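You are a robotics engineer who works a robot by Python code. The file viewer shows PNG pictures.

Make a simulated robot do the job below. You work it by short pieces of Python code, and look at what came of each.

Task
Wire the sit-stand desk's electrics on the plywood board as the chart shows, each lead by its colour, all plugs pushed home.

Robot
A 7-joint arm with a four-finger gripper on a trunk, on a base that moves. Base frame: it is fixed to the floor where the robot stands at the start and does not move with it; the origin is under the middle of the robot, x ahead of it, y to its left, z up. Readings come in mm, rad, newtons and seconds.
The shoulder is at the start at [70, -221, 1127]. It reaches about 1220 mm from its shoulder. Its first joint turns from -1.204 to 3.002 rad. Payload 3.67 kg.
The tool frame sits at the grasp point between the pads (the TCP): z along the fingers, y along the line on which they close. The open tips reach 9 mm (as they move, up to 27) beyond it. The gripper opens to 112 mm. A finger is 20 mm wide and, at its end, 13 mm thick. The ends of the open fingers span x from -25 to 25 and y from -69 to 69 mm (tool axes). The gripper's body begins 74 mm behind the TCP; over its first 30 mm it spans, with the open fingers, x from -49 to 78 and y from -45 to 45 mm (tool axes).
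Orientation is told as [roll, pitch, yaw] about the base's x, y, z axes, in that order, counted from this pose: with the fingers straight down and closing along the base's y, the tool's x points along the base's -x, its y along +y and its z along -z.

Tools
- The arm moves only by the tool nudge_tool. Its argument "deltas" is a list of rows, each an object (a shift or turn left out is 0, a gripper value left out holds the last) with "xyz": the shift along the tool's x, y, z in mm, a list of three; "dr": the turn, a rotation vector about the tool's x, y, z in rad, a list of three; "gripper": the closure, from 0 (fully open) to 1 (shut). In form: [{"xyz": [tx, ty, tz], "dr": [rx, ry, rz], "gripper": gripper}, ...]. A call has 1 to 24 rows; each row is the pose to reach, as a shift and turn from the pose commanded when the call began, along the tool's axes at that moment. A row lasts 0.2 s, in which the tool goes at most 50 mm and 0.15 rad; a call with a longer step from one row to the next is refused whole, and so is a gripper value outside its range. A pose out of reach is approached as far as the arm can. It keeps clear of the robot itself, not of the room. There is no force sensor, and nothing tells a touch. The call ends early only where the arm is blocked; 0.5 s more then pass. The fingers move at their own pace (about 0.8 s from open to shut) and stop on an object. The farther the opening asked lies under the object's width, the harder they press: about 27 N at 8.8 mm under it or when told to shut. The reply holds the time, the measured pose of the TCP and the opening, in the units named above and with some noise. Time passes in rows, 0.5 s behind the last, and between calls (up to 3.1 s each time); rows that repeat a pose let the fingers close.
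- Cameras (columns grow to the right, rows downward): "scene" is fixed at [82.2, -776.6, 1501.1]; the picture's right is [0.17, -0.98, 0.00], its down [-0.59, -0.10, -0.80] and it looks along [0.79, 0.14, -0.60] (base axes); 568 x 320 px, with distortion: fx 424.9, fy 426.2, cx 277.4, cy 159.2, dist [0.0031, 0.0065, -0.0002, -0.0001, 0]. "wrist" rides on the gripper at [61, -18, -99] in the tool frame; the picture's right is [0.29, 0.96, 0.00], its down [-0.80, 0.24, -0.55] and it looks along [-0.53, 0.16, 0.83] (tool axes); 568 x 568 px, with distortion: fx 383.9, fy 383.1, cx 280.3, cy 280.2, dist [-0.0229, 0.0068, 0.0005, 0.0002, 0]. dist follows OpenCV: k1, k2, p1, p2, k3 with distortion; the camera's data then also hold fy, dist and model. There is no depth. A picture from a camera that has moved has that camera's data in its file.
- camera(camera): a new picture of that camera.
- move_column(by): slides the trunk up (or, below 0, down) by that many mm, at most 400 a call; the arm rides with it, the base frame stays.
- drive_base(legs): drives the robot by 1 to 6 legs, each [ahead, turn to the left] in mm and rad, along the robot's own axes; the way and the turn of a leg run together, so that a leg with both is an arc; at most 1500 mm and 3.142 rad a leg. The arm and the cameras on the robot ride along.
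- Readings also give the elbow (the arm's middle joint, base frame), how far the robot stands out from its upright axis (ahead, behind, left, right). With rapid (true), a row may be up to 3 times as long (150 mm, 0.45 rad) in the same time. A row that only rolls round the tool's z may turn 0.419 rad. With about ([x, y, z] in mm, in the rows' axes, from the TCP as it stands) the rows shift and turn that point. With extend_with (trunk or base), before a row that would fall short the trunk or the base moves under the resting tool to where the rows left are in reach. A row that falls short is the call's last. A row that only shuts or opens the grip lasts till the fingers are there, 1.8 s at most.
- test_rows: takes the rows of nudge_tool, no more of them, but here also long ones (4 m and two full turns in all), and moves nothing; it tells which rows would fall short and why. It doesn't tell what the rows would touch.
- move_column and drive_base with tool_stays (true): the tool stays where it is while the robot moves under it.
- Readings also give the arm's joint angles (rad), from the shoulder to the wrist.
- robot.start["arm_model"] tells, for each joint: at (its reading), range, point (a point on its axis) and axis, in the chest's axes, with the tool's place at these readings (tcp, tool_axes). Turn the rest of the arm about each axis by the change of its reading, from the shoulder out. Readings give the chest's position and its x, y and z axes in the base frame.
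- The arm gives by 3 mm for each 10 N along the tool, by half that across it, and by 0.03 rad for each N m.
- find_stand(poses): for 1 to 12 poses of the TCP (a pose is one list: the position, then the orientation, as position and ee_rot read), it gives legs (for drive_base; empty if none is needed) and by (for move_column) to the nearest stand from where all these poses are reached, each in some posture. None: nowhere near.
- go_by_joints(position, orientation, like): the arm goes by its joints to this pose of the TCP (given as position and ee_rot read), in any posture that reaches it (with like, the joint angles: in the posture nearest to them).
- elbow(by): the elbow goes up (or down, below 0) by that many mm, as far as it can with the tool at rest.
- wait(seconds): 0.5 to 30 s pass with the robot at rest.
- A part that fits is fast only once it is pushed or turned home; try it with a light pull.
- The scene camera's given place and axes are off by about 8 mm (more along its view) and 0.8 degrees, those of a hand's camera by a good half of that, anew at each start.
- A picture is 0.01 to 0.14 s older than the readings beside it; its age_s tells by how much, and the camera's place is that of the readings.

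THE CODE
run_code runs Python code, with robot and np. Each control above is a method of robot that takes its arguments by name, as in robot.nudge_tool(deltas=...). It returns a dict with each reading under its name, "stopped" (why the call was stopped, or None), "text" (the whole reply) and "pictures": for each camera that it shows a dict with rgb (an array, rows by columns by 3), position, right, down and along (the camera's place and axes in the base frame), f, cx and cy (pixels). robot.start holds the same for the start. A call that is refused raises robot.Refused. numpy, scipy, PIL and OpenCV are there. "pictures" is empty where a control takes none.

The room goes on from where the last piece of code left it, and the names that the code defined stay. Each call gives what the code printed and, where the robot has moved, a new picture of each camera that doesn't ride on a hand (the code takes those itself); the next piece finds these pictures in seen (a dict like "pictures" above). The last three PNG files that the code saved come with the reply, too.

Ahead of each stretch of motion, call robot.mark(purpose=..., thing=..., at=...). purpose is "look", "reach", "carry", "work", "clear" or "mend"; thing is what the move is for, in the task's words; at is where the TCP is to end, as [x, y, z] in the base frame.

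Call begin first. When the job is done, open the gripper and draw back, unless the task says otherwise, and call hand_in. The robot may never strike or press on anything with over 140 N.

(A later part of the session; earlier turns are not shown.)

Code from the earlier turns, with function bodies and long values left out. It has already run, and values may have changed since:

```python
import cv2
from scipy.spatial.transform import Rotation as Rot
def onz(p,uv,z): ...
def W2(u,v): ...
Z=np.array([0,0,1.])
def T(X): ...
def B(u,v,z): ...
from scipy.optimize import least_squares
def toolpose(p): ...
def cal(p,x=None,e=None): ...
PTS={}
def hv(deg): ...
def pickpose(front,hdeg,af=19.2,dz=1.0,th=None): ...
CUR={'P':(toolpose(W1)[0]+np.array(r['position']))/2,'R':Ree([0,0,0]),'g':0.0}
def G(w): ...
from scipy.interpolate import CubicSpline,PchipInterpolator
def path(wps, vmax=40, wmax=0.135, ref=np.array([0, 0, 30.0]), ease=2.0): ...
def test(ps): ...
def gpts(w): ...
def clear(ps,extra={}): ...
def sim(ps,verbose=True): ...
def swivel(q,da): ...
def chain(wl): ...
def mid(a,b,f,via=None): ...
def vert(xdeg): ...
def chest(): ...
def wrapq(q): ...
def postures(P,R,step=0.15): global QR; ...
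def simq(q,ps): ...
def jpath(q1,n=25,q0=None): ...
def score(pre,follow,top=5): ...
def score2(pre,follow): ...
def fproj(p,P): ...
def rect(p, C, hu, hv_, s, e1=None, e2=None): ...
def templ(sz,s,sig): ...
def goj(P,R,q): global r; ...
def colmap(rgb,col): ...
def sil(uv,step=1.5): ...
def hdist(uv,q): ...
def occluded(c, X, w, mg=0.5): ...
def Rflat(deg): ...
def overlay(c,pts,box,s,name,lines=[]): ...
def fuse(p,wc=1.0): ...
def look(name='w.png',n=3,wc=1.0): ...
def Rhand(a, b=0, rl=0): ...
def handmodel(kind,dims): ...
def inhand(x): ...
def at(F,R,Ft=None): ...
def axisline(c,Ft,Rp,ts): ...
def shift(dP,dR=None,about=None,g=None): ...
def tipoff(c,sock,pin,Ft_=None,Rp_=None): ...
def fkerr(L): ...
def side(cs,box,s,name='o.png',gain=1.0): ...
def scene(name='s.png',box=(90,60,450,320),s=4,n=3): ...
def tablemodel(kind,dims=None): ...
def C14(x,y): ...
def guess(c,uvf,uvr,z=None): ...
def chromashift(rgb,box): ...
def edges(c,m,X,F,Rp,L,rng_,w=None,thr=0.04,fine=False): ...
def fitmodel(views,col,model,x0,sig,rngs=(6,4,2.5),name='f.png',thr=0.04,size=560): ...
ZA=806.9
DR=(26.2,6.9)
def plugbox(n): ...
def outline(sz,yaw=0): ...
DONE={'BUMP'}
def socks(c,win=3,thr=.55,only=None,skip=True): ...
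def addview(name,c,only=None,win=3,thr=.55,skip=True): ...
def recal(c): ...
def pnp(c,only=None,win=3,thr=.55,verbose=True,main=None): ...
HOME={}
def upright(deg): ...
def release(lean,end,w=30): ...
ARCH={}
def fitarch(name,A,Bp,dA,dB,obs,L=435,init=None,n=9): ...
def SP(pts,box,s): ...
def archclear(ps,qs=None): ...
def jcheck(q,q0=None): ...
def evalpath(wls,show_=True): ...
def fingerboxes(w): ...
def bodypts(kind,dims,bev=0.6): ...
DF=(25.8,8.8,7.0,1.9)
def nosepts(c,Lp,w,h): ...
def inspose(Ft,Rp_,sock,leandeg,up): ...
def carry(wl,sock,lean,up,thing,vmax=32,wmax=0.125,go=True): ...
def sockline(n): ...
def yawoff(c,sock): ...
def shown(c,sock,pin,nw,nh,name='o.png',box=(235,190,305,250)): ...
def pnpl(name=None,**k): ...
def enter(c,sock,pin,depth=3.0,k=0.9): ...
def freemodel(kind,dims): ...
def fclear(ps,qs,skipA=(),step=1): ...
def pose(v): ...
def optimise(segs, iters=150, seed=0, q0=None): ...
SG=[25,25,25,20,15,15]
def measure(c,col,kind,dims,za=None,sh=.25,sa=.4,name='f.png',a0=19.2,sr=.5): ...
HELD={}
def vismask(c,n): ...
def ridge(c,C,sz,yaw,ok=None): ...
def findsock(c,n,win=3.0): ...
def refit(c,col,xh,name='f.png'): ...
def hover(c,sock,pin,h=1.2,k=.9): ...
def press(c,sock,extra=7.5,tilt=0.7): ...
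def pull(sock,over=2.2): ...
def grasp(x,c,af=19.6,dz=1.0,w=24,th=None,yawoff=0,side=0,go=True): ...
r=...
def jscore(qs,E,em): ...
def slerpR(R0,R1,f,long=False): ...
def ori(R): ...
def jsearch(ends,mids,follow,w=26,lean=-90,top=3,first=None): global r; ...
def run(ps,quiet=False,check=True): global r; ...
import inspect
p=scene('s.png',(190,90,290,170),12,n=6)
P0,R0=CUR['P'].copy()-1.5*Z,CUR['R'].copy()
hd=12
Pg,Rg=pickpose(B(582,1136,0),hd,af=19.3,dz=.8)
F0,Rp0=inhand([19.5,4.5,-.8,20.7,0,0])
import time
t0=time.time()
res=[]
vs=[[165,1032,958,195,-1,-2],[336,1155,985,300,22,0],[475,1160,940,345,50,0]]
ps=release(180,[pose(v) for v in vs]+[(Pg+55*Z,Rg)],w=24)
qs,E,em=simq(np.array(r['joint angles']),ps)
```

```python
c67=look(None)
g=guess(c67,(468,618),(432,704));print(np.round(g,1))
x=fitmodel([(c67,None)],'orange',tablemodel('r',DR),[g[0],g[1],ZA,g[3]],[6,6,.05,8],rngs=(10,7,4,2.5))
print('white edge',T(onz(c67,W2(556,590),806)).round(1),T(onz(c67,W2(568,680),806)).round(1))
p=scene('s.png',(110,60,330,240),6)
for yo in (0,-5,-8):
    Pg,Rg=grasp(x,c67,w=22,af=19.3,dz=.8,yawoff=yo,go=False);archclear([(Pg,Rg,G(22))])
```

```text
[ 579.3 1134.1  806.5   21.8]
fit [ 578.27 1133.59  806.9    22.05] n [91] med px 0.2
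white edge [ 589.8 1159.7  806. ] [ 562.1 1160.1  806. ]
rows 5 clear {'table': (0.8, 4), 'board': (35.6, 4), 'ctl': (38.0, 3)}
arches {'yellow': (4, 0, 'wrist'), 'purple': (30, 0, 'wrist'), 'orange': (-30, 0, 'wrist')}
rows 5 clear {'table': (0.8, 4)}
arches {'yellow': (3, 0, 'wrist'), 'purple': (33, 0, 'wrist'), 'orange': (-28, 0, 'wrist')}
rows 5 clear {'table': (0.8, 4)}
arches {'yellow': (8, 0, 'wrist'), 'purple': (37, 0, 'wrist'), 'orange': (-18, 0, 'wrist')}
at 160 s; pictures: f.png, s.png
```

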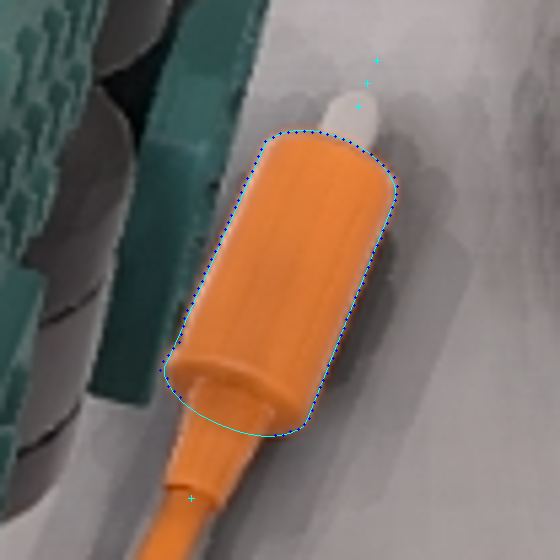

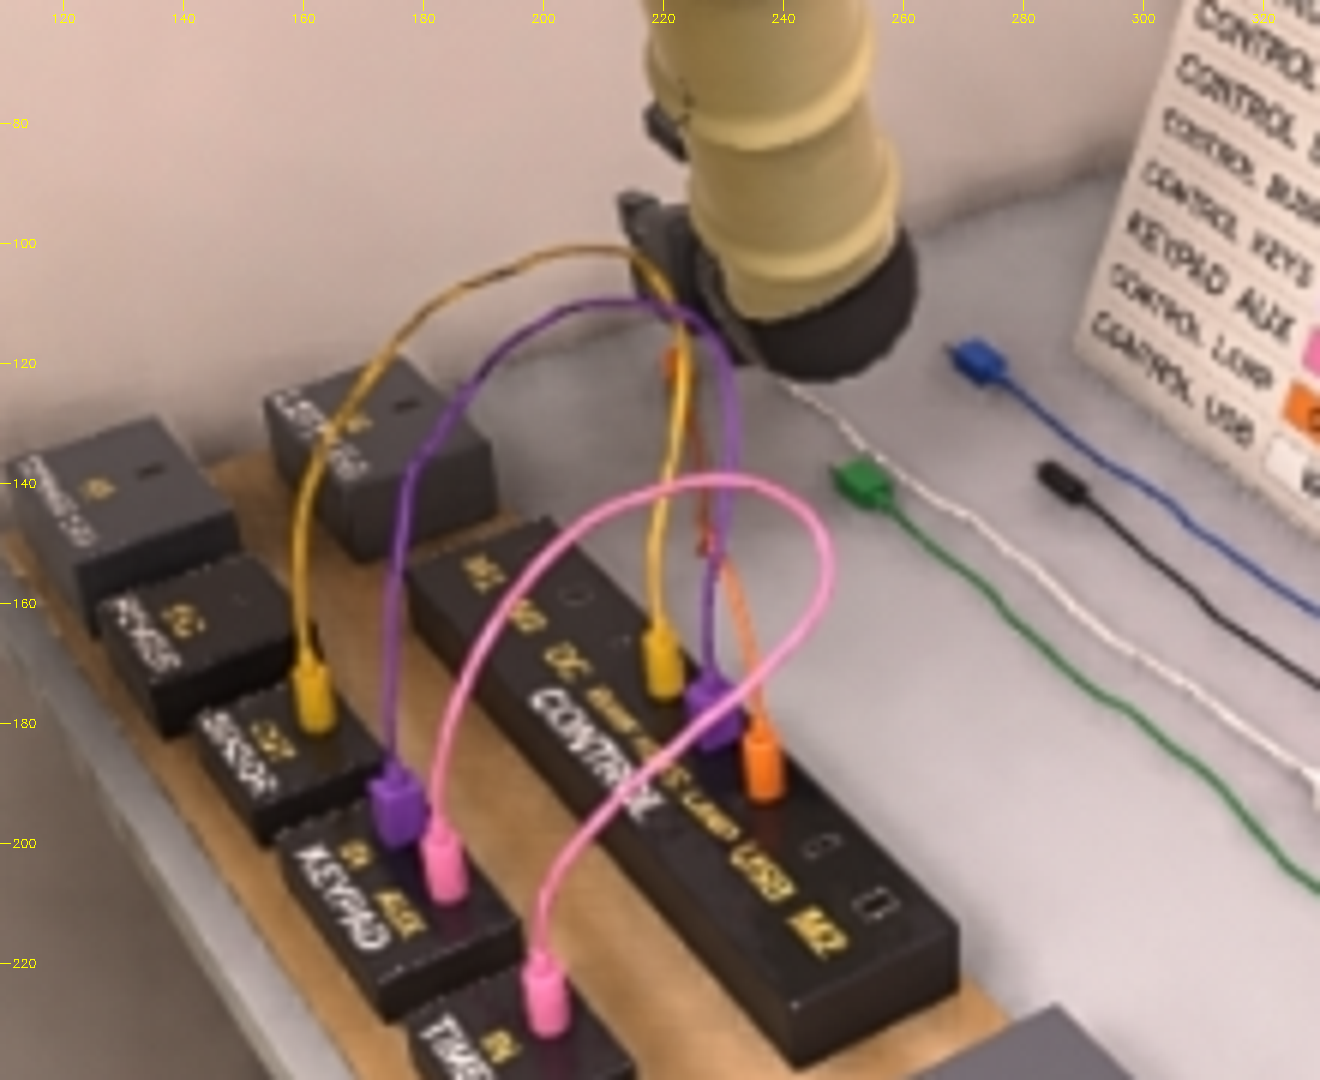

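```python
Pg,Rg=grasp(x,c67,w=22,af=19.3,dz=.8,yawoff=-3)
c68=look(); HELD.update(kind='r',dims=DR,nose=(9.5,2.75,2.75)); xh=measure(c68,'orange','r',DR); Ft,Rp=inhand(xh)
Pi,Ri=inspose(Ft,Rp,PTS['LAMP'],215,15)
segs=[dict(start=[shift(45*Z)[:2]],via=[([500,1135,965,355,46,3],SG),([319,1018,1095,302,0,1],SG),([143,903,1064,225,-10,2],SG)],end=[(Pi+35*Z+3*hv(215),Ri),(Pi,Ri)],skip=('orange',),trim=(3,3))]
sc,wls=optimise(segs,iters=150)
```

```text
rows 5 clear {'table': (0.8, 4)}
t 161.6 n 7 uvz [ 548.3 1122.1  835.9] err [3.9 0.7 2.1] [-0. -7.  2.] w 14.0 q [ 1.65  0.63  0.32  1.3   1.91 -0.73  0.19] elb [ 157.  891. 1329.] 
prior h,a 5.32 21.32
fit [17.74  5.37  0.42 21.42  2.7  -0.  ] n [63] med px 0.21
score -0.71 [[493.0, 1146.0, 990.0, 351.0, 56.0, -4.0], [299.0, 1020.0, 1114.0, 305.0, 7.0, -4.0], [134.0, 914.0, 1070.0, 224.0, 11.0, -3.0]]
   rows,mg,j6,dq,elbow u,u,z,(box,arch) [35.0, 0.15, 0.07, 0.19, -127.0, 241.0, 1333.0, (61, 28)]
at 162 s; pictures: scene, w.png, f.png
```

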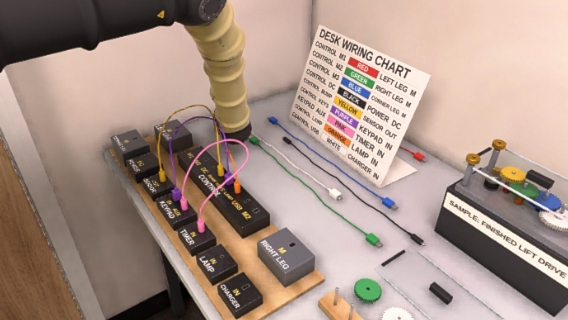

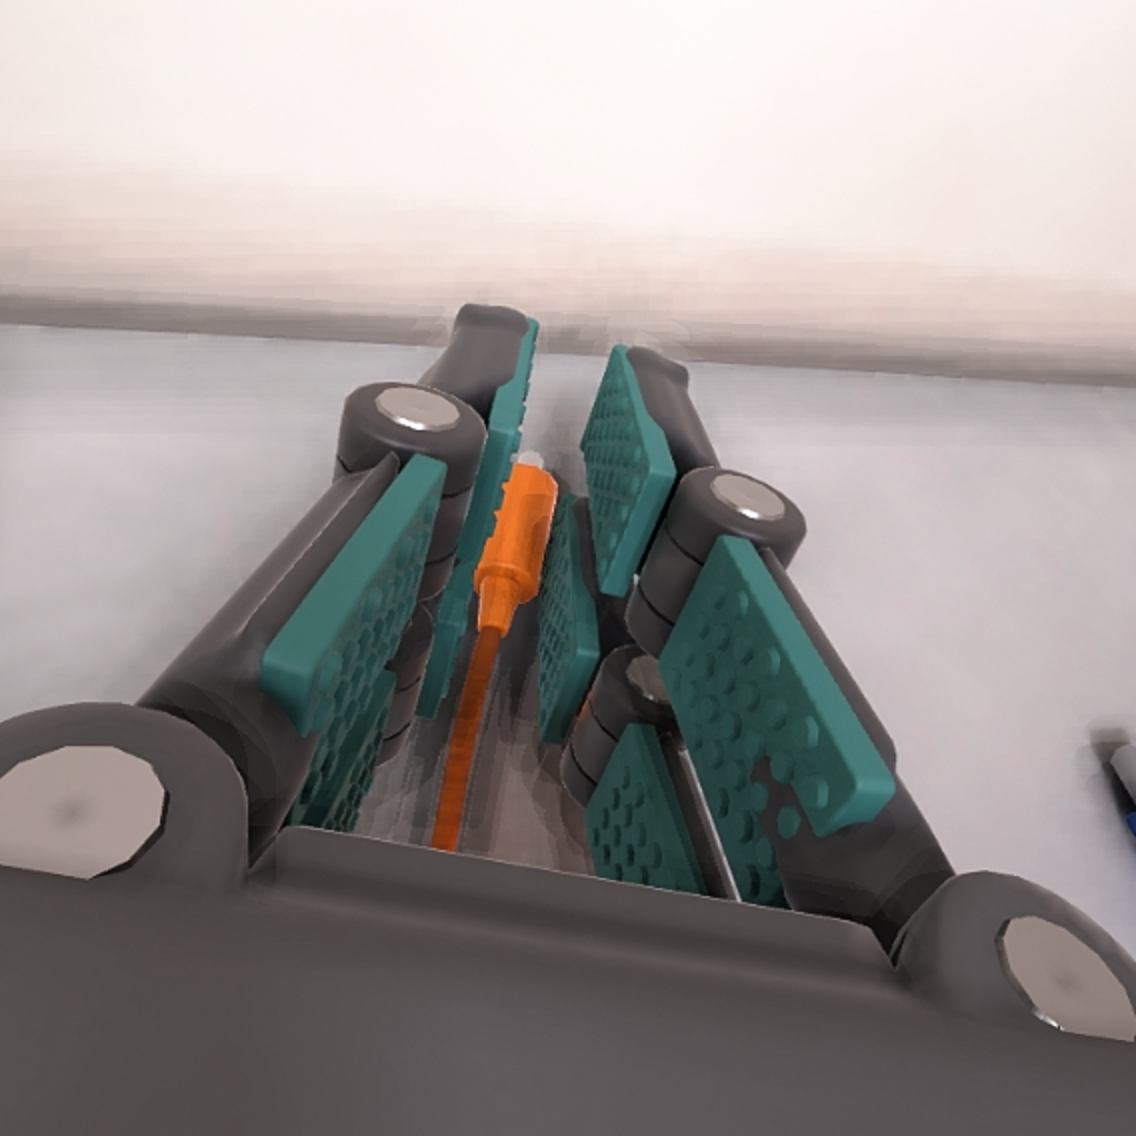

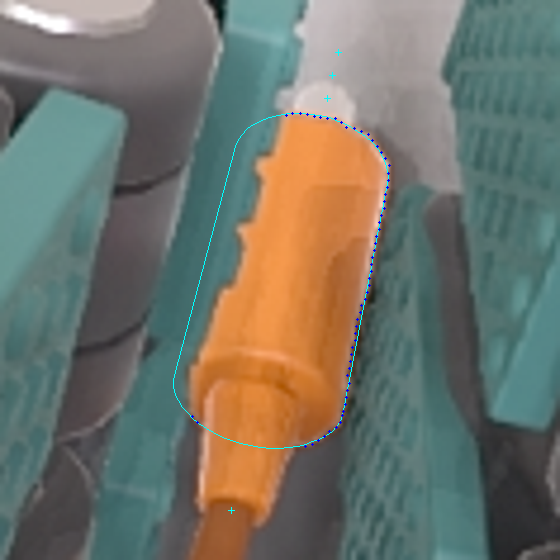

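```python
p=scene('s.png',(185,225,275,320),10)
for uv in [(196.5,261),(222,244.5),(237.5,263),(211,281)]: print(T(onz(p,uv,837.7)).round())
evalpath(wls)
for lean in (195,205):
    Pi,Ri=inspose(Ft,Rp,PTS['LAMP'],lean,15)
    for v3 in ([134,914,1070,224,0,-3],[134,914,1070,215,-15,-3]):
        evalpath([[shift(45*Z)[:2],pose([493,1146,985,351,50,-4]),pose([299,1020,1110,300,3,-4]),pose(v3),(Pi+35*Z+3*hv(lean),Ri),(Pi,Ri)]])
```

```text
[ 73. 798. 838.]
[ 81. 861. 838.]
[ 21. 862. 838.]
[ 13. 798. 838.]
rows 34 clear {'table': (10.6, 0), 'board': (39.9, 33), 'front': (14.8, 33)}
arches {'yellow': (-37, 0, 'forearm'), 'purple': (-38, 0, 'forearm'), 'orange': (-28, 0, 'forearm')}
margins [0.21 0.55 1.74 0.15 0.95 1.07 2.15] j6min 0.03 dq 0.20 err 0.000 elbow u -125.0 240.0 zmin 1333.0 end [ 2.63  0.94 -0.76  2.32 -0.49  0.39 -0.85]
rows 33 clear {'table': (10.8, 0), 'board': (39.9, 32), 'front': (14.8, 32)}
arches {'yellow': (-37, 0, 'forearm'), 'purple': (-38, 0, 'forearm'), 'orange': (-28, 0, 'forearm')}
margins [0.05 0.53 1.65 0.2  0.95 1.11 1.9 ] j6min 0.04 dq 0.22 err 0.000 elbow u -186.0 251.0 zmin 1333.0 end [ 2.81  1.02 -0.85  2.24 -0.64  0.15 -1.1 ]
rows 34 clear {'table': (10.8, 0), 'board': (39.9, 33), 'front': (14.8, 33)}
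arches {'yellow': (-37, 0, 'forearm'), 'purple': (-38, 0, 'forearm'), 'orange': (-28, 0, 'forearm')}
margins [0.   0.53 1.65 0.19 0.95 1.11 1.1 ] j6min 0.03 dq 1.02 err 0.000 elbow u -189.0 251.0 zmin 1333.0 end [ 2.8   1.02 -0.85  2.24 -0.66  0.15 -1.08]
rows 33 clear {'table': (10.7, 0), 'board': (39.9, 32), 'front': (14.8, 32)}
arches {'yellow': (-37, 0, 'forearm'), 'purple': (-38, 0, 'forearm'), 'orange': (-28, 0, 'forearm')}
margins [0.12 0.53 1.69 0.17 0.95 1.11 2.01] j6min 0.02 dq 0.22 err 0.000 elbow u -159.0 250.0 zmin 1333.0 end [ 2.72  0.99 -0.81  2.28 -0.55  0.27 -1.  ]
rows 34 clear {'table': (10.8, 0), 'board': (39.9, 33), 'front': (14.8, 33)}
arches {'yellow': (-37, 0, 'forearm'), 'purple': (-38, 0, 'forearm'), 'orange': (-28, 0, 'forearm')}
margins [0.   0.53 1.66 0.16 0.95 1.11 1.84] j6min 0.04 dq 0.22 err 0.000 elbow u -179.0 251.0 zmin 1333.0 end [ 2.79  1.02 -0.84  2.28 -0.4   0.25 -1.17]
at 162 s; pictures: s.png
```

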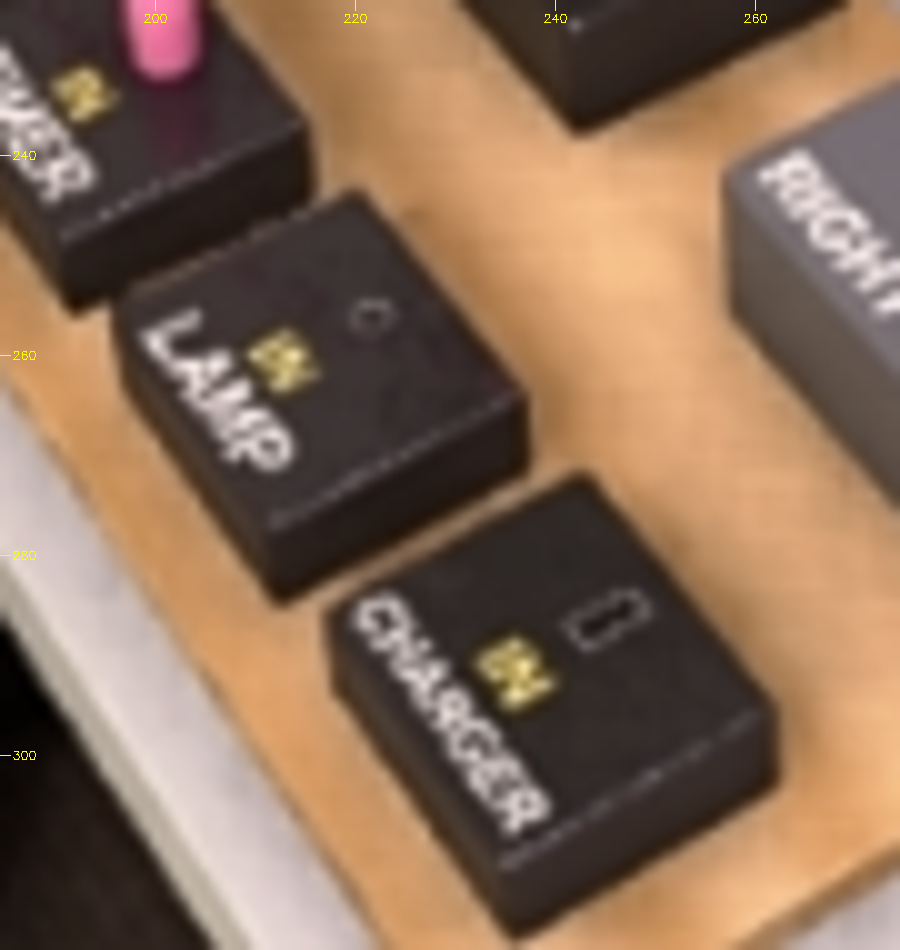

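```python
Pi,Ri=inspose(Ft,Rp,PTS['LAMP'],215,15)
Rn=Rot.from_rotvec(np.radians(1.0)*Ri[:,1]).as_matrix()@Ri;Pi=Pi+Ri@(Ft+9.5*Rp[:,0])-Rn@(Ft+9.5*Rp[:,0]);Ri=Rn
print('hand lean',np.degrees(np.arccos(-Ri[2,2])))
w_=[shift(45*Z)[:2],pose([493,1146,985,351,50,-4]),pose([299,1020,1110,300,5,-4]),pose([134,914,1070,228,3,-3]),(Pi+35*Z+3*hv(215),Ri),(Pi,Ri)]
ps,qs=evalpath([w_])
ps=path(w_,vmax=34,wmax=.125)
test(ps)
```

```text
hand lean 20.589693422490825
rows 33 clear {'table': (10.5, 0), 'front': (15.6, 32)}
arches {'yellow': (-37, 0, 'forearm'), 'purple': (-38, 0, 'forearm'), 'orange': (-28, 0, 'forearm')}
margins [0.17 0.55 1.75 0.14 0.95 1.09 2.13] j6min 0.06 dq 0.22 err 0.000 elbow u -120.0 241.0 zmin 1333.0 end [ 2.62  0.93 -0.75  2.32 -0.45  0.37 -0.87]
every row is in reach
at 162 s; pictures: scene
```

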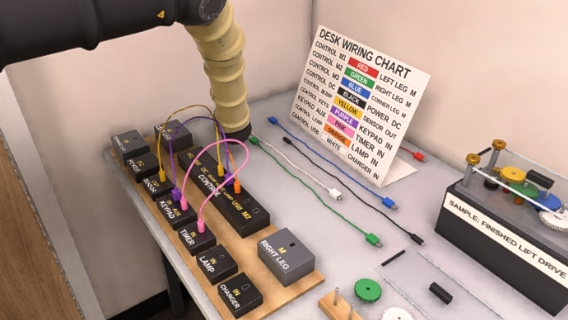

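```python
robot.mark(purpose='carry',thing='orange lead, second plug to LAMP IN',at=[float(a) for a in (Pi-15*Z).round()])
run(ps+[ps[-1]])
def still(**k):
    for i in range(6):
        a=robot.camera(camera='wrist')['pictures']['wrist']['rgb'].astype('f');b=robot.camera(camera='wrist')['pictures']['wrist']['rgb'].astype('f')
        d=np.abs(cv2.GaussianBlur(a-b,(0,0),1.5)).max()
        if d<8:break
    print('still',i,round(float(d),1))
still()
c69=pnp(look(),main='LAMP')
xh2=fitmodel([(c69,c69['w'])],'orange',handmodel('r',DR),xh,[.4,.2,.6,.4,1.5,.5],rngs=(4,2.5),name='f.png',thr=.02)
tipoff(c69,'LAMP',9.5);tipoff(c69,'LAMP',9.5,*inhand(xh2))
shown(c69,'LAMP',9.5,2.75,2.75)
```

```text
t 166.1 n 19 uvz [ 262.6  988.9 1154.8] err [2.7 2.5 3.3] [0. 2. 8.] w 14.0 q [ 2.54  0.17 -0.52  1.88  0.4  -0.73  0.2 ] elb [ 213.  673. 1729.] 
t 170.2 n 18 uvz [ 33.6 832.7 888.4] err [0.6 4.4 1.5] [-1. -1.  1.] w 14.0 q [ 2.65  0.94 -0.76  2.31 -0.42  0.35 -0.92] elb [-128.  800. 1566.] 
still 5 5.1
pnp shift [0.74 0.81 0.74] [-0.2  0.2 -0. ] {'LAMP': [-0.0, 0.0]}
fit [17.89  5.38  0.55 21.37  3.12  0.01] n [62] med px 0.19
tip [1.02 3.43 7.12] axis [-0.014 -0.008 -1.   ]
tip [1.13 3.27 6.96] axis [-0.009 -0.014 -1.   ]
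at 171 s; pictures: scene, w.png, f.png, o.png
```

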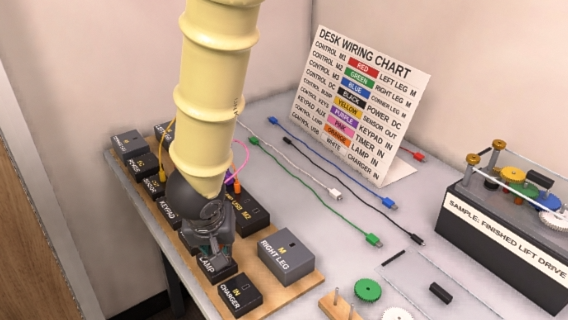

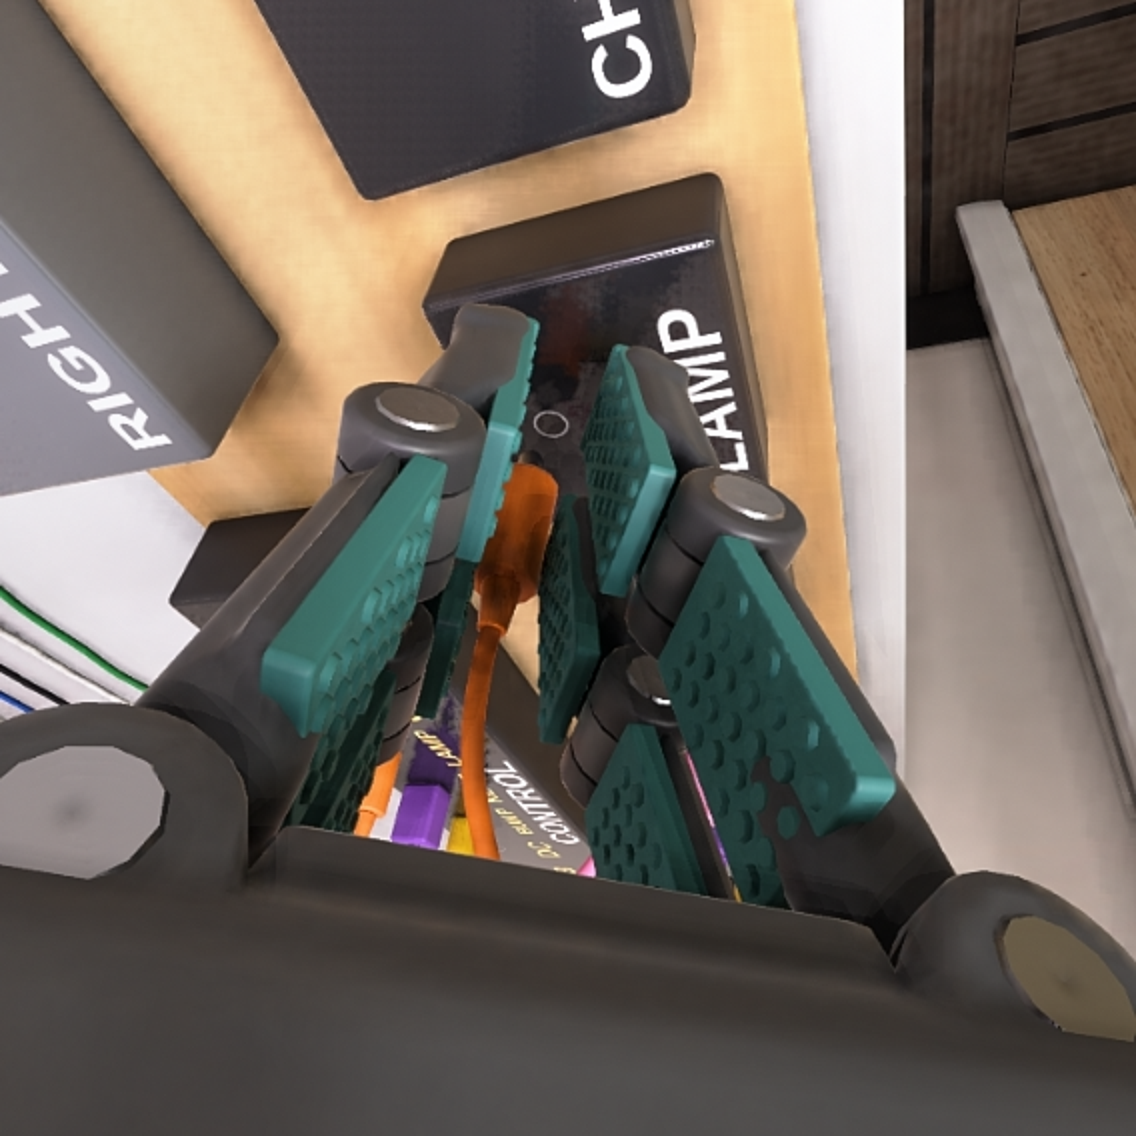

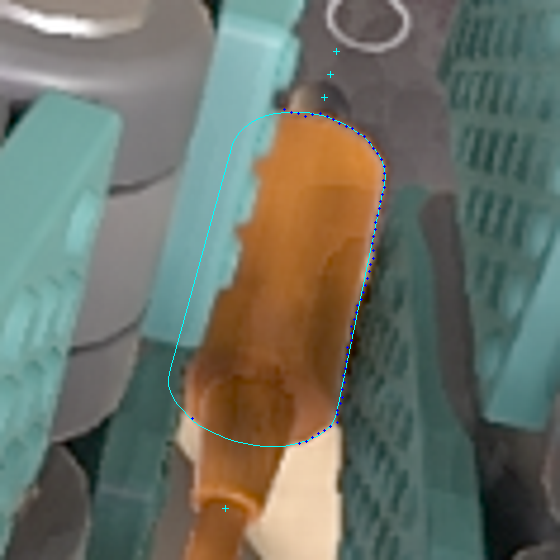

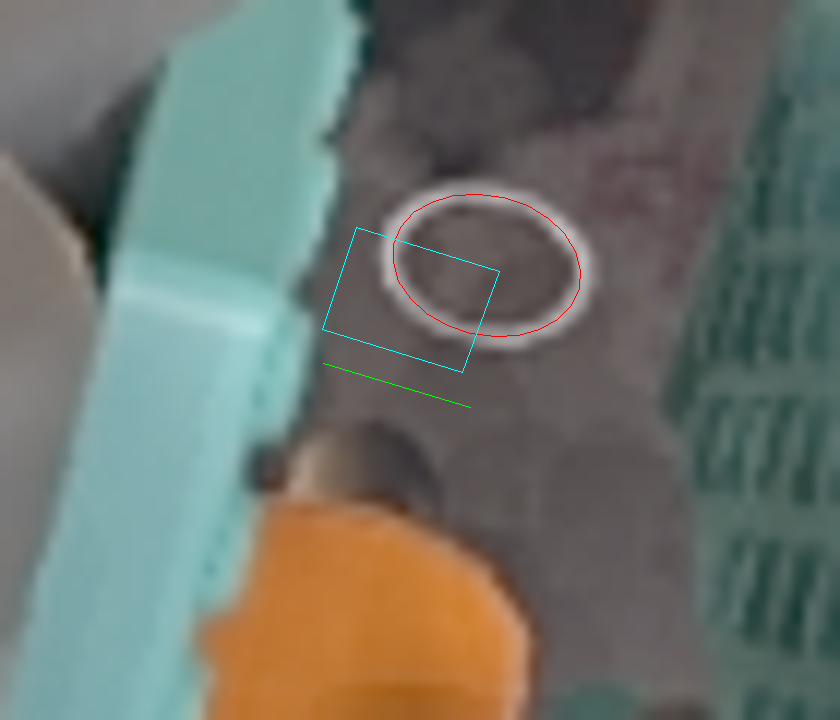

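```python
xh=xh2;Ft,Rp=inhand(xh)
robot.mark(purpose='work',thing='orange plug into LAMP IN',at=[float(a) for a in inspose(Ft,Rp,PTS['LAMP'],215,0)[0].round()])
c70,X=hover(c69,'LAMP',9.5,h=1.6,k=.9)
c70=pnp(look(None),main='LAMP');tipoff(c70,'LAMP',9.5)
shown(c70,'LAMP',9.5,2.75,2.75)
```

```text
tip [1.13 3.27 6.96] axis [-0.009 -0.014 -1.   ]
t 171.8 n 2 uvz [ 31.7 828.2 884. ] err [-0.3  2.9  2.4] [-1. -1.  1.] w 14.0 q [ 2.64  0.95 -0.76  2.32 -0.42  0.36 -0.92] elb [-126.  800. 1562.] 
no sockets
tip [-0.81 -1.63  1.65] axis [-0.009 -0.015 -1.   ]
no sockets
tip [-0.81 -1.63  1.65] axis [-0.009 -0.015 -1.   ]
at 172 s; pictures: scene, o.png
```

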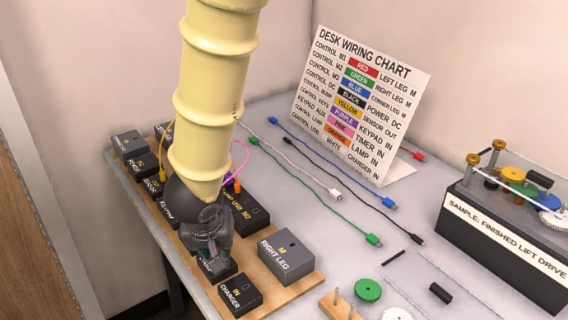

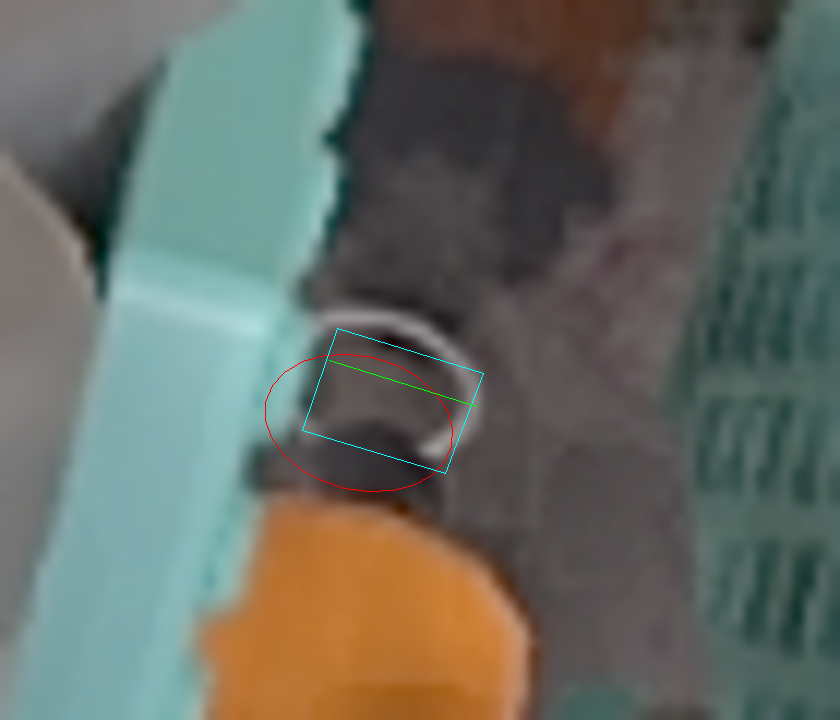

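```python
def pnpm(c,ob,dflt=None):
    # pose from hand-read socket pixels
    e0=np.r_[c['Pt']-toolpose(c['raw'])[0],Rot.from_matrix(c['Rt']@toolpose(c['raw'])[1].T).as_rotvec()]
    if dflt is not None:e0[:3]+=dflt
    def f(e):
        cc=cal(c['raw'],e=e);return np.r_[np.concatenate([(fproj(cc,PTS[n])-o)/.25 for n,o in ob.items()]) if ob else [],(e-e0)[:3]/.6,(e-e0)[3:]/.0015]
    s=least_squares(f,e0,x_scale=[1,1,1,.002,.002,.002]);return dict(c,**cal(c['raw'],e=s.x))
def Z12(x,y,box=(235,190),s=12): return np.array([(x+.5)/s-.5+box[0],(y+.5)/s-.5+box[1]])
sh=B(.74,.81,.74)
c70m=pnpm(c70,{'LAMP':Z12(375,393)},sh);X,ax=tipoff(c70m,'LAMP',9.5)
dxy=-X*[1,1,0]*.7;h=X[2]
run([shift(dxy*.8-(h-.6)*Z),shift(dxy-(h+1.8)*Z),shift(dxy-(h+4.5)*Z)])
c71=pnpm(look(None,wc=0),{},sh);tipoff(c71,'LAMP',9.5)
side([c70,c71],(225,170,325,320),6,gain=1.6)
```

```text
tip [-0.1  -0.82  2.37] axis [-0.009 -0.015 -1.   ]
t 172.7 n 3 uvz [ 31.9 828.6 878.6] err [-0.2  2.7  3.9] [0. 2. 3.] w 14.0 q [ 2.63  0.96 -0.75  2.31 -0.42  0.37 -0.92] elb [-130.  802. 1553.] 
tip [ 0.45  1.14 -2.37] axis [-0.007 -0.016 -1.   ]
at 173 s; pictures: scene, o.png
```

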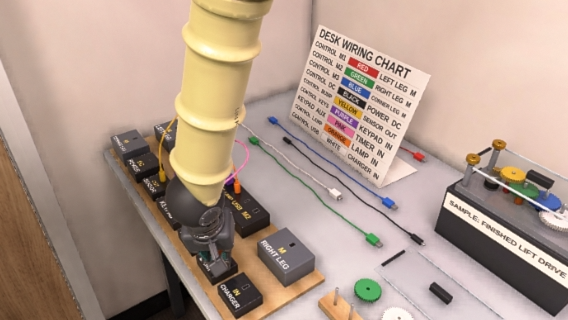

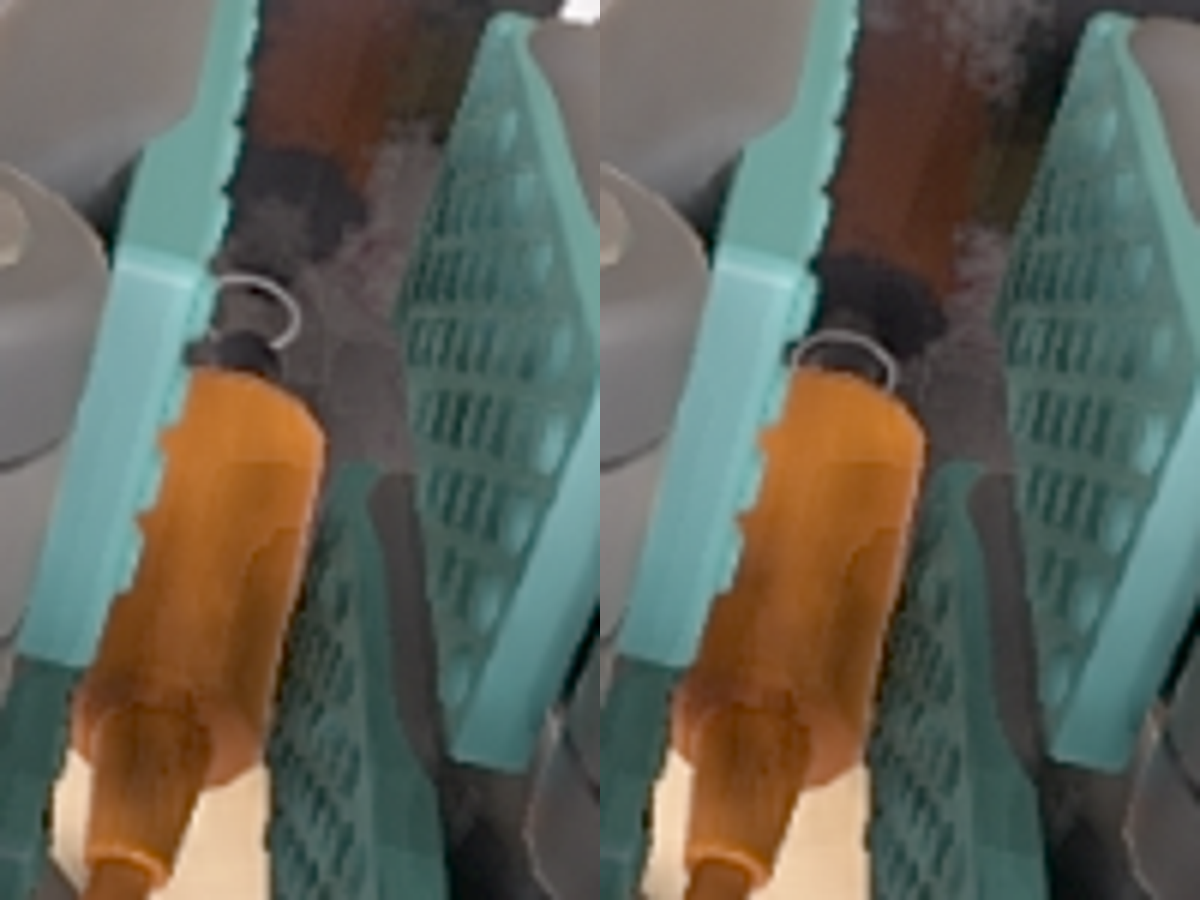

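```python
def press2(c,sock,extra=7.5,tilt=0.7,lat=np.zeros(3)):
    X,ax=tipoff(c,sock,0);HOME['z']=c['Pt'][2]-X[2];HOME['tilt']=tilt;HOME['lat']=lat;D_=CUR['P'][2]-(HOME['z']-extra)
    zs=list(np.arange(3.5,D_-1,3.5))+[D_]
    run([shift(-z*Z+lat*z/D_,upright(tilt*min(1,z/D_*1.5)),Ft) for z in zs])
press2(c71,'LAMP',extra=9,tilt=1.2,lat=0.6*hv(215))
still();c72=pnpm(look(None,wc=0),{},sh);tipoff(c72,'LAMP',0);clear([(c72['Pt'],c72['Rt'],G(14))])
side([c71,c72],(225,140,335,320),6,gain=1.6)
```

```text
tip [0.52 1.29 7.13] axis [-0.007 -0.016 -1.   ]
t 173.5 n 4 uvz [ 33.3 828.4 871.7] err [1.1 2.5 8.1] [-6.  8.  8.] w 14.0 q [ 2.6   0.96 -0.73  2.3  -0.41  0.37 -0.92] elb [-125.  807. 1550.] 
still 5 2.2
tip [ 0.91  0.72 -0.15] axis [-0.019 -0.022 -1.   ]
rows 1 clear {'table': (38.1, 0), 'board': (26.1, 0), 'front': (1.0, 0)}
at 174 s; pictures: scene, o.png
```

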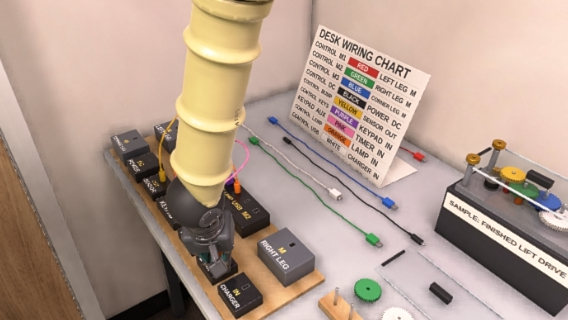

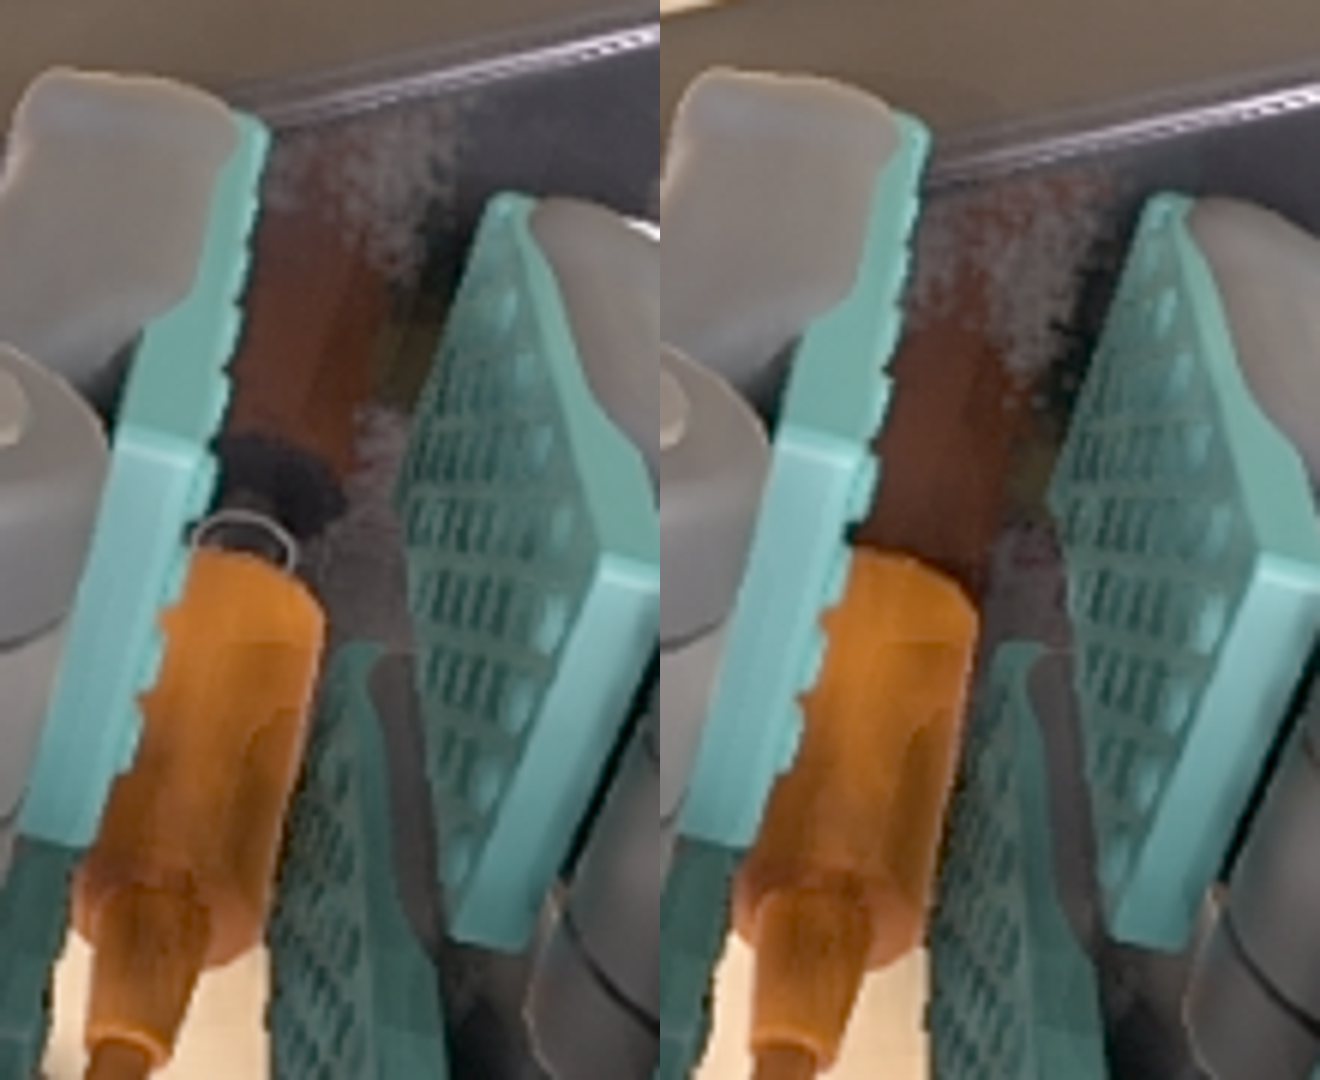

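```python
def pull2(act,over=1.6):
    dz=act+over-CUR['P'][2];t=HOME.get('tilt',0);lat=HOME.get('lat',np.zeros(3));run([shift(dz*.55*Z-.55*lat,upright(-t*.6),Ft),shift(dz*Z-lat,upright(-t),Ft)])
pull2(c72['Pt'][2]-.74,1.8)
still();c73=pnpm(look(None,wc=0),{},sh);tipoff(c73,'LAMP',0)
side([c72,c73],(225,140,335,320),6,gain=1.6)
```

```text
t 174.3 n 2 uvz [ 33.  828.4 871.8] err [ 1.   2.5 -1. ] [ 5. -2.  8.] w 14.0 q [ 2.61  0.96 -0.74  2.3  -0.42  0.37 -0.92] elb [-127.  810. 1550.] 
still 3 2.9
tip [ 0.91 -0.04  0.87] axis [-0.012 -0.021 -1.   ]
at 174 s; pictures: scene, o.png
```

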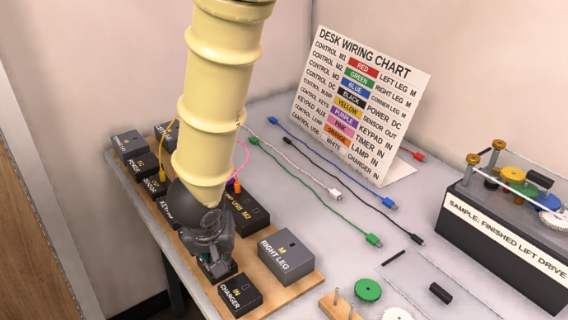

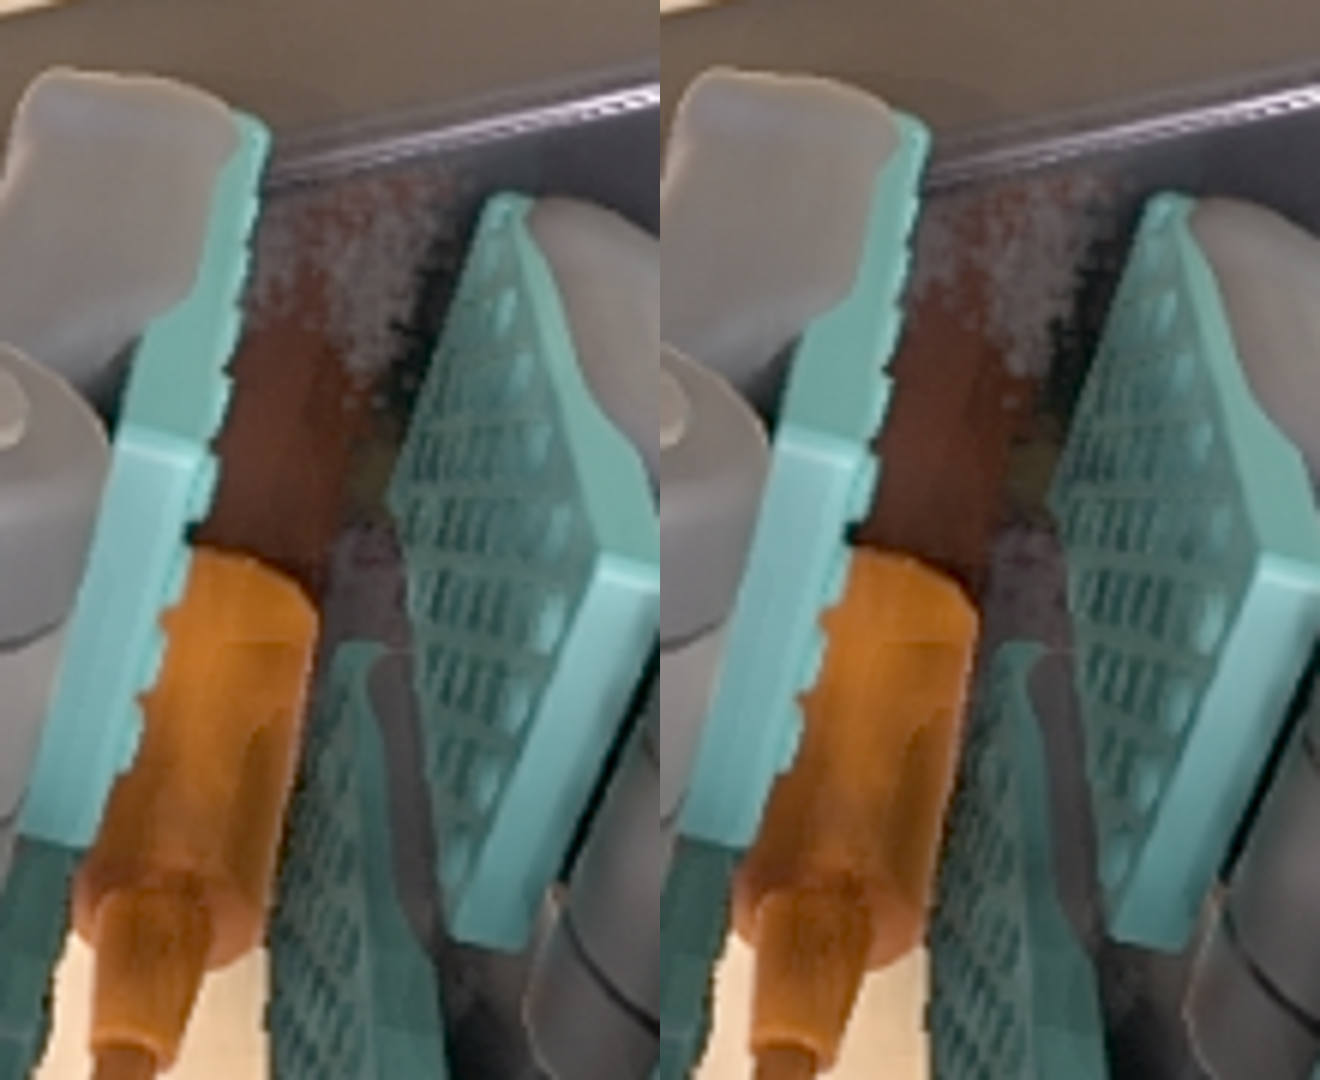

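```python
DONE.add('LAMP');plugbox('LAMP');HELD.clear()
p=scene('s.png',(215,100,435,260),6,n=6)
g=[T(onz(p,uv,807)) for uv in [(339.5,197),(331,190)]];print(np.round(g))
xw=fitmodel([(p,None)],'white',tablemodel('f',DF),[g[0][0],g[0][1],807,180],[5,5,.05,6],rngs=(3,2.5))
```

```text
[[  75. 1184.  807.]
 [ 108. 1185.  807.]]
fit [  76.15 1184.    807.    178.91] n [16] med px 0.2
at 174 s; pictures: s.png, f.png
```

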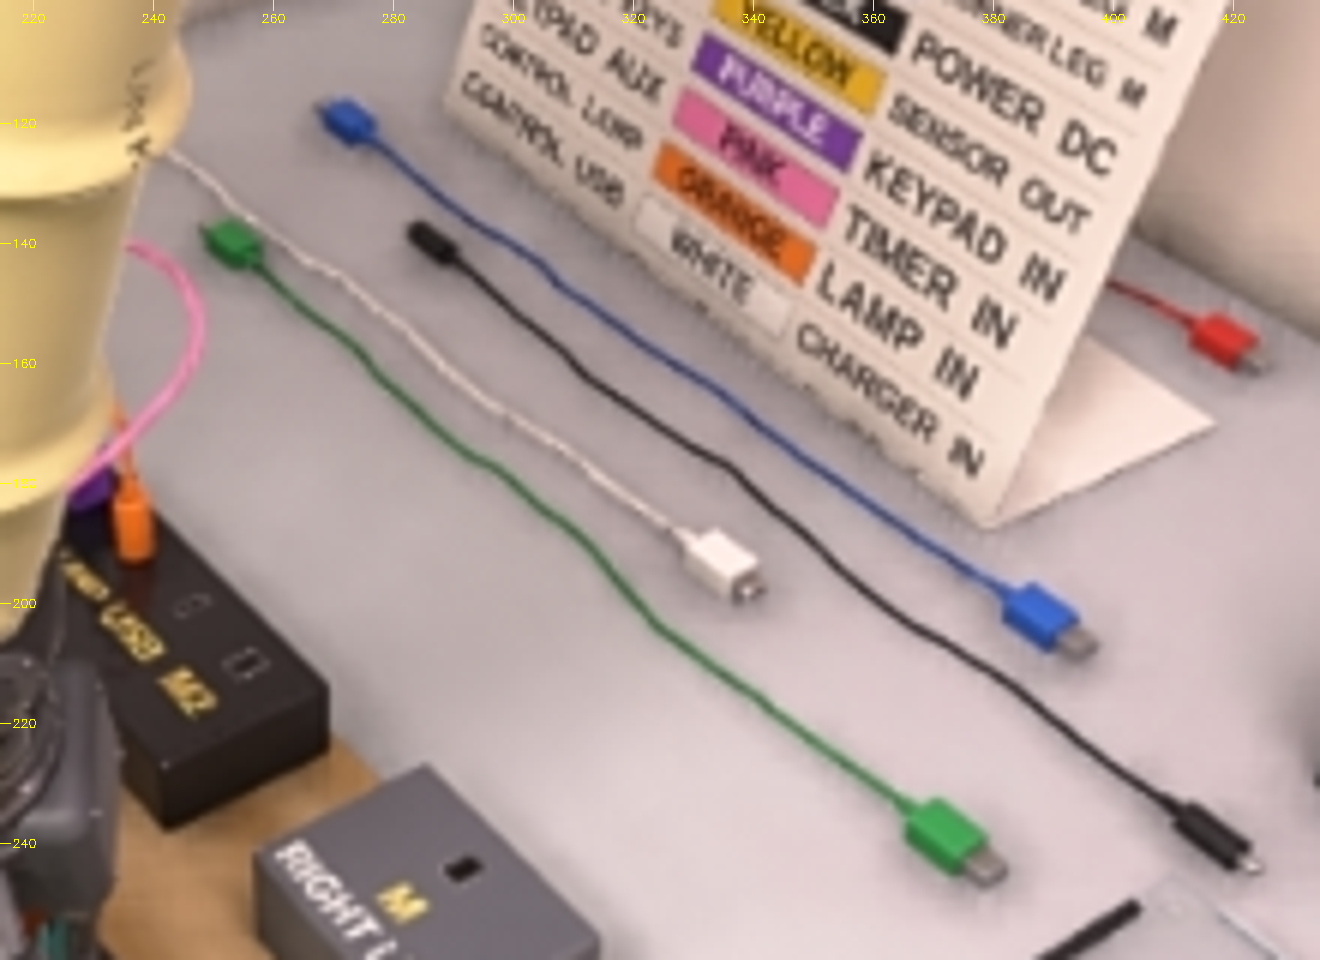

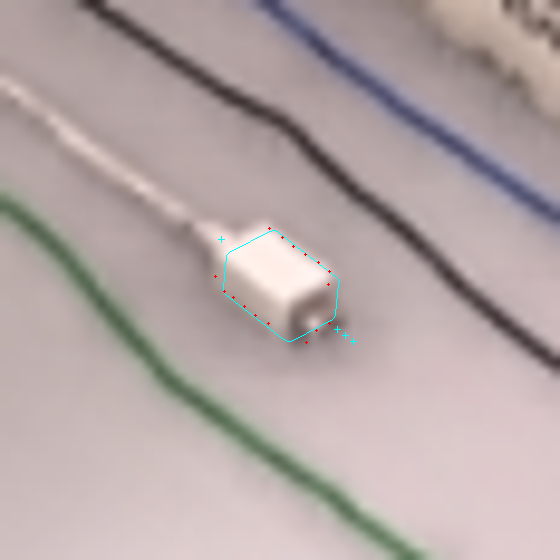

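```python
def mkarch(pts,n=60):
    pts=np.array(pts,float);s=np.r_[0,np.cumsum(np.linalg.norm(np.diff(pts,axis=0),axis=1))];f=PchipInterpolator(s,pts);return np.array([B(*q) for q in f(np.linspace(0,s[-1],n))])
ARCH['orange']=mkarch([[199,968,885],[200,965,940],[175,935,1010],[120,890,1030],[70,855,980],[55,845,900],[55,845,875]])
P0,R0=CUR['P'].copy()-1.5*Z,CUR['R'].copy()
Pg,Rg=pickpose(B(78,1183,0),180,af=19.5,dz=2.3)
segs=[dict(start=[(P0+28*Z+18*hv(215),R0,G(26))],via=[([-20,880,930,205,-15,0],SG),([-20,1030,930,190,5,0],SG),([40,1160,900,180,45,0],SG)],end=[(Pg+55*Z,Rg)],trim=(3,3)),
      dict(via=[],end=[(Pg,Rg)],trim=(9,9))]
sc,wls=optimise(segs,iters=200)
ps,qs=evalpath(wls)
```

```text
score 1.31 [[-12.0, 884.0, 929.0, 202.0, -12.0, 14.0], [-19.0, 1022.0, 926.0, 189.0, 11.0, 1.0], [35.0, 1143.0, 896.0, 188.0, 48.0, 4.0]]
   rows,mg,j6,dq,elbow u,u,z,(box,arch) [18.0, 0.14, 0.07, 0.18, -137.0, 328.0, 1296.0, (62, 31)]
   rows,mg,j6,dq,elbow u,u,z,(box,arch) [4.0, 0.63, 1.25, 0.05, 314.0, 327.0, 1242.0, None]
rows 21 clear {'table': (2.3, 20), 'board': (33.9, 0), 'front': (8.8, 0), 'pLAMP': (-3.4, 0)}
arches {'yellow': (14, 20, 'forearm'), 'purple': (6, 20, 'forearm'), 'orange': (6, 0, 'fingers')}
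margins [0.24 0.63 1.66 0.14 2.31 0.74 1.99] j6min 0.06 dq 0.18 err 0.000 elbow u -134.0 328.0 zmin 1242.0 end [ 1.47  0.25 -0.51  0.87 -0.53 -1.27 -0.81]
at 174 s; pictures: none, as the robot has not moved
```

```python
ps=release(215,[pose([-14,884,929,202,-13,6]),pose([-19,1022,926,189,11,1]),pose([35,1143,900,183,48,2]),(Pg+55*Z,Rg)],w=27)
qs,E,em=simq(np.array(r['joint angles']),ps);print(jscore(qs,E,em),len(ps))
robot.mark(purpose='reach',thing='white lead, first plug',at=[float(a) for a in Pg.round()])
run(ps)
still();c74=look()
p=scene('s.png',(110,60,360,300),5,n=6)
```

```text
(np.float64(0.6172423637916225), (np.float64(0.09), np.float64(0.06), np.float64(0.14), np.float64(-139.0), np.float64(317.0), np.float64(1303.0))) 20
t 178.8 n 20 uvz [ 115.8 1185.7  891.7] err [2.1 2.7 1.4] [ 2.  4. -1.] w 26.7 q [ 1.58  0.25 -0.5   0.98 -0.6  -1.26 -0.81] elb [ 320.  834. 1300.] 
still 0 5.9
at 179 s; pictures: scene, w.png, s.png
```

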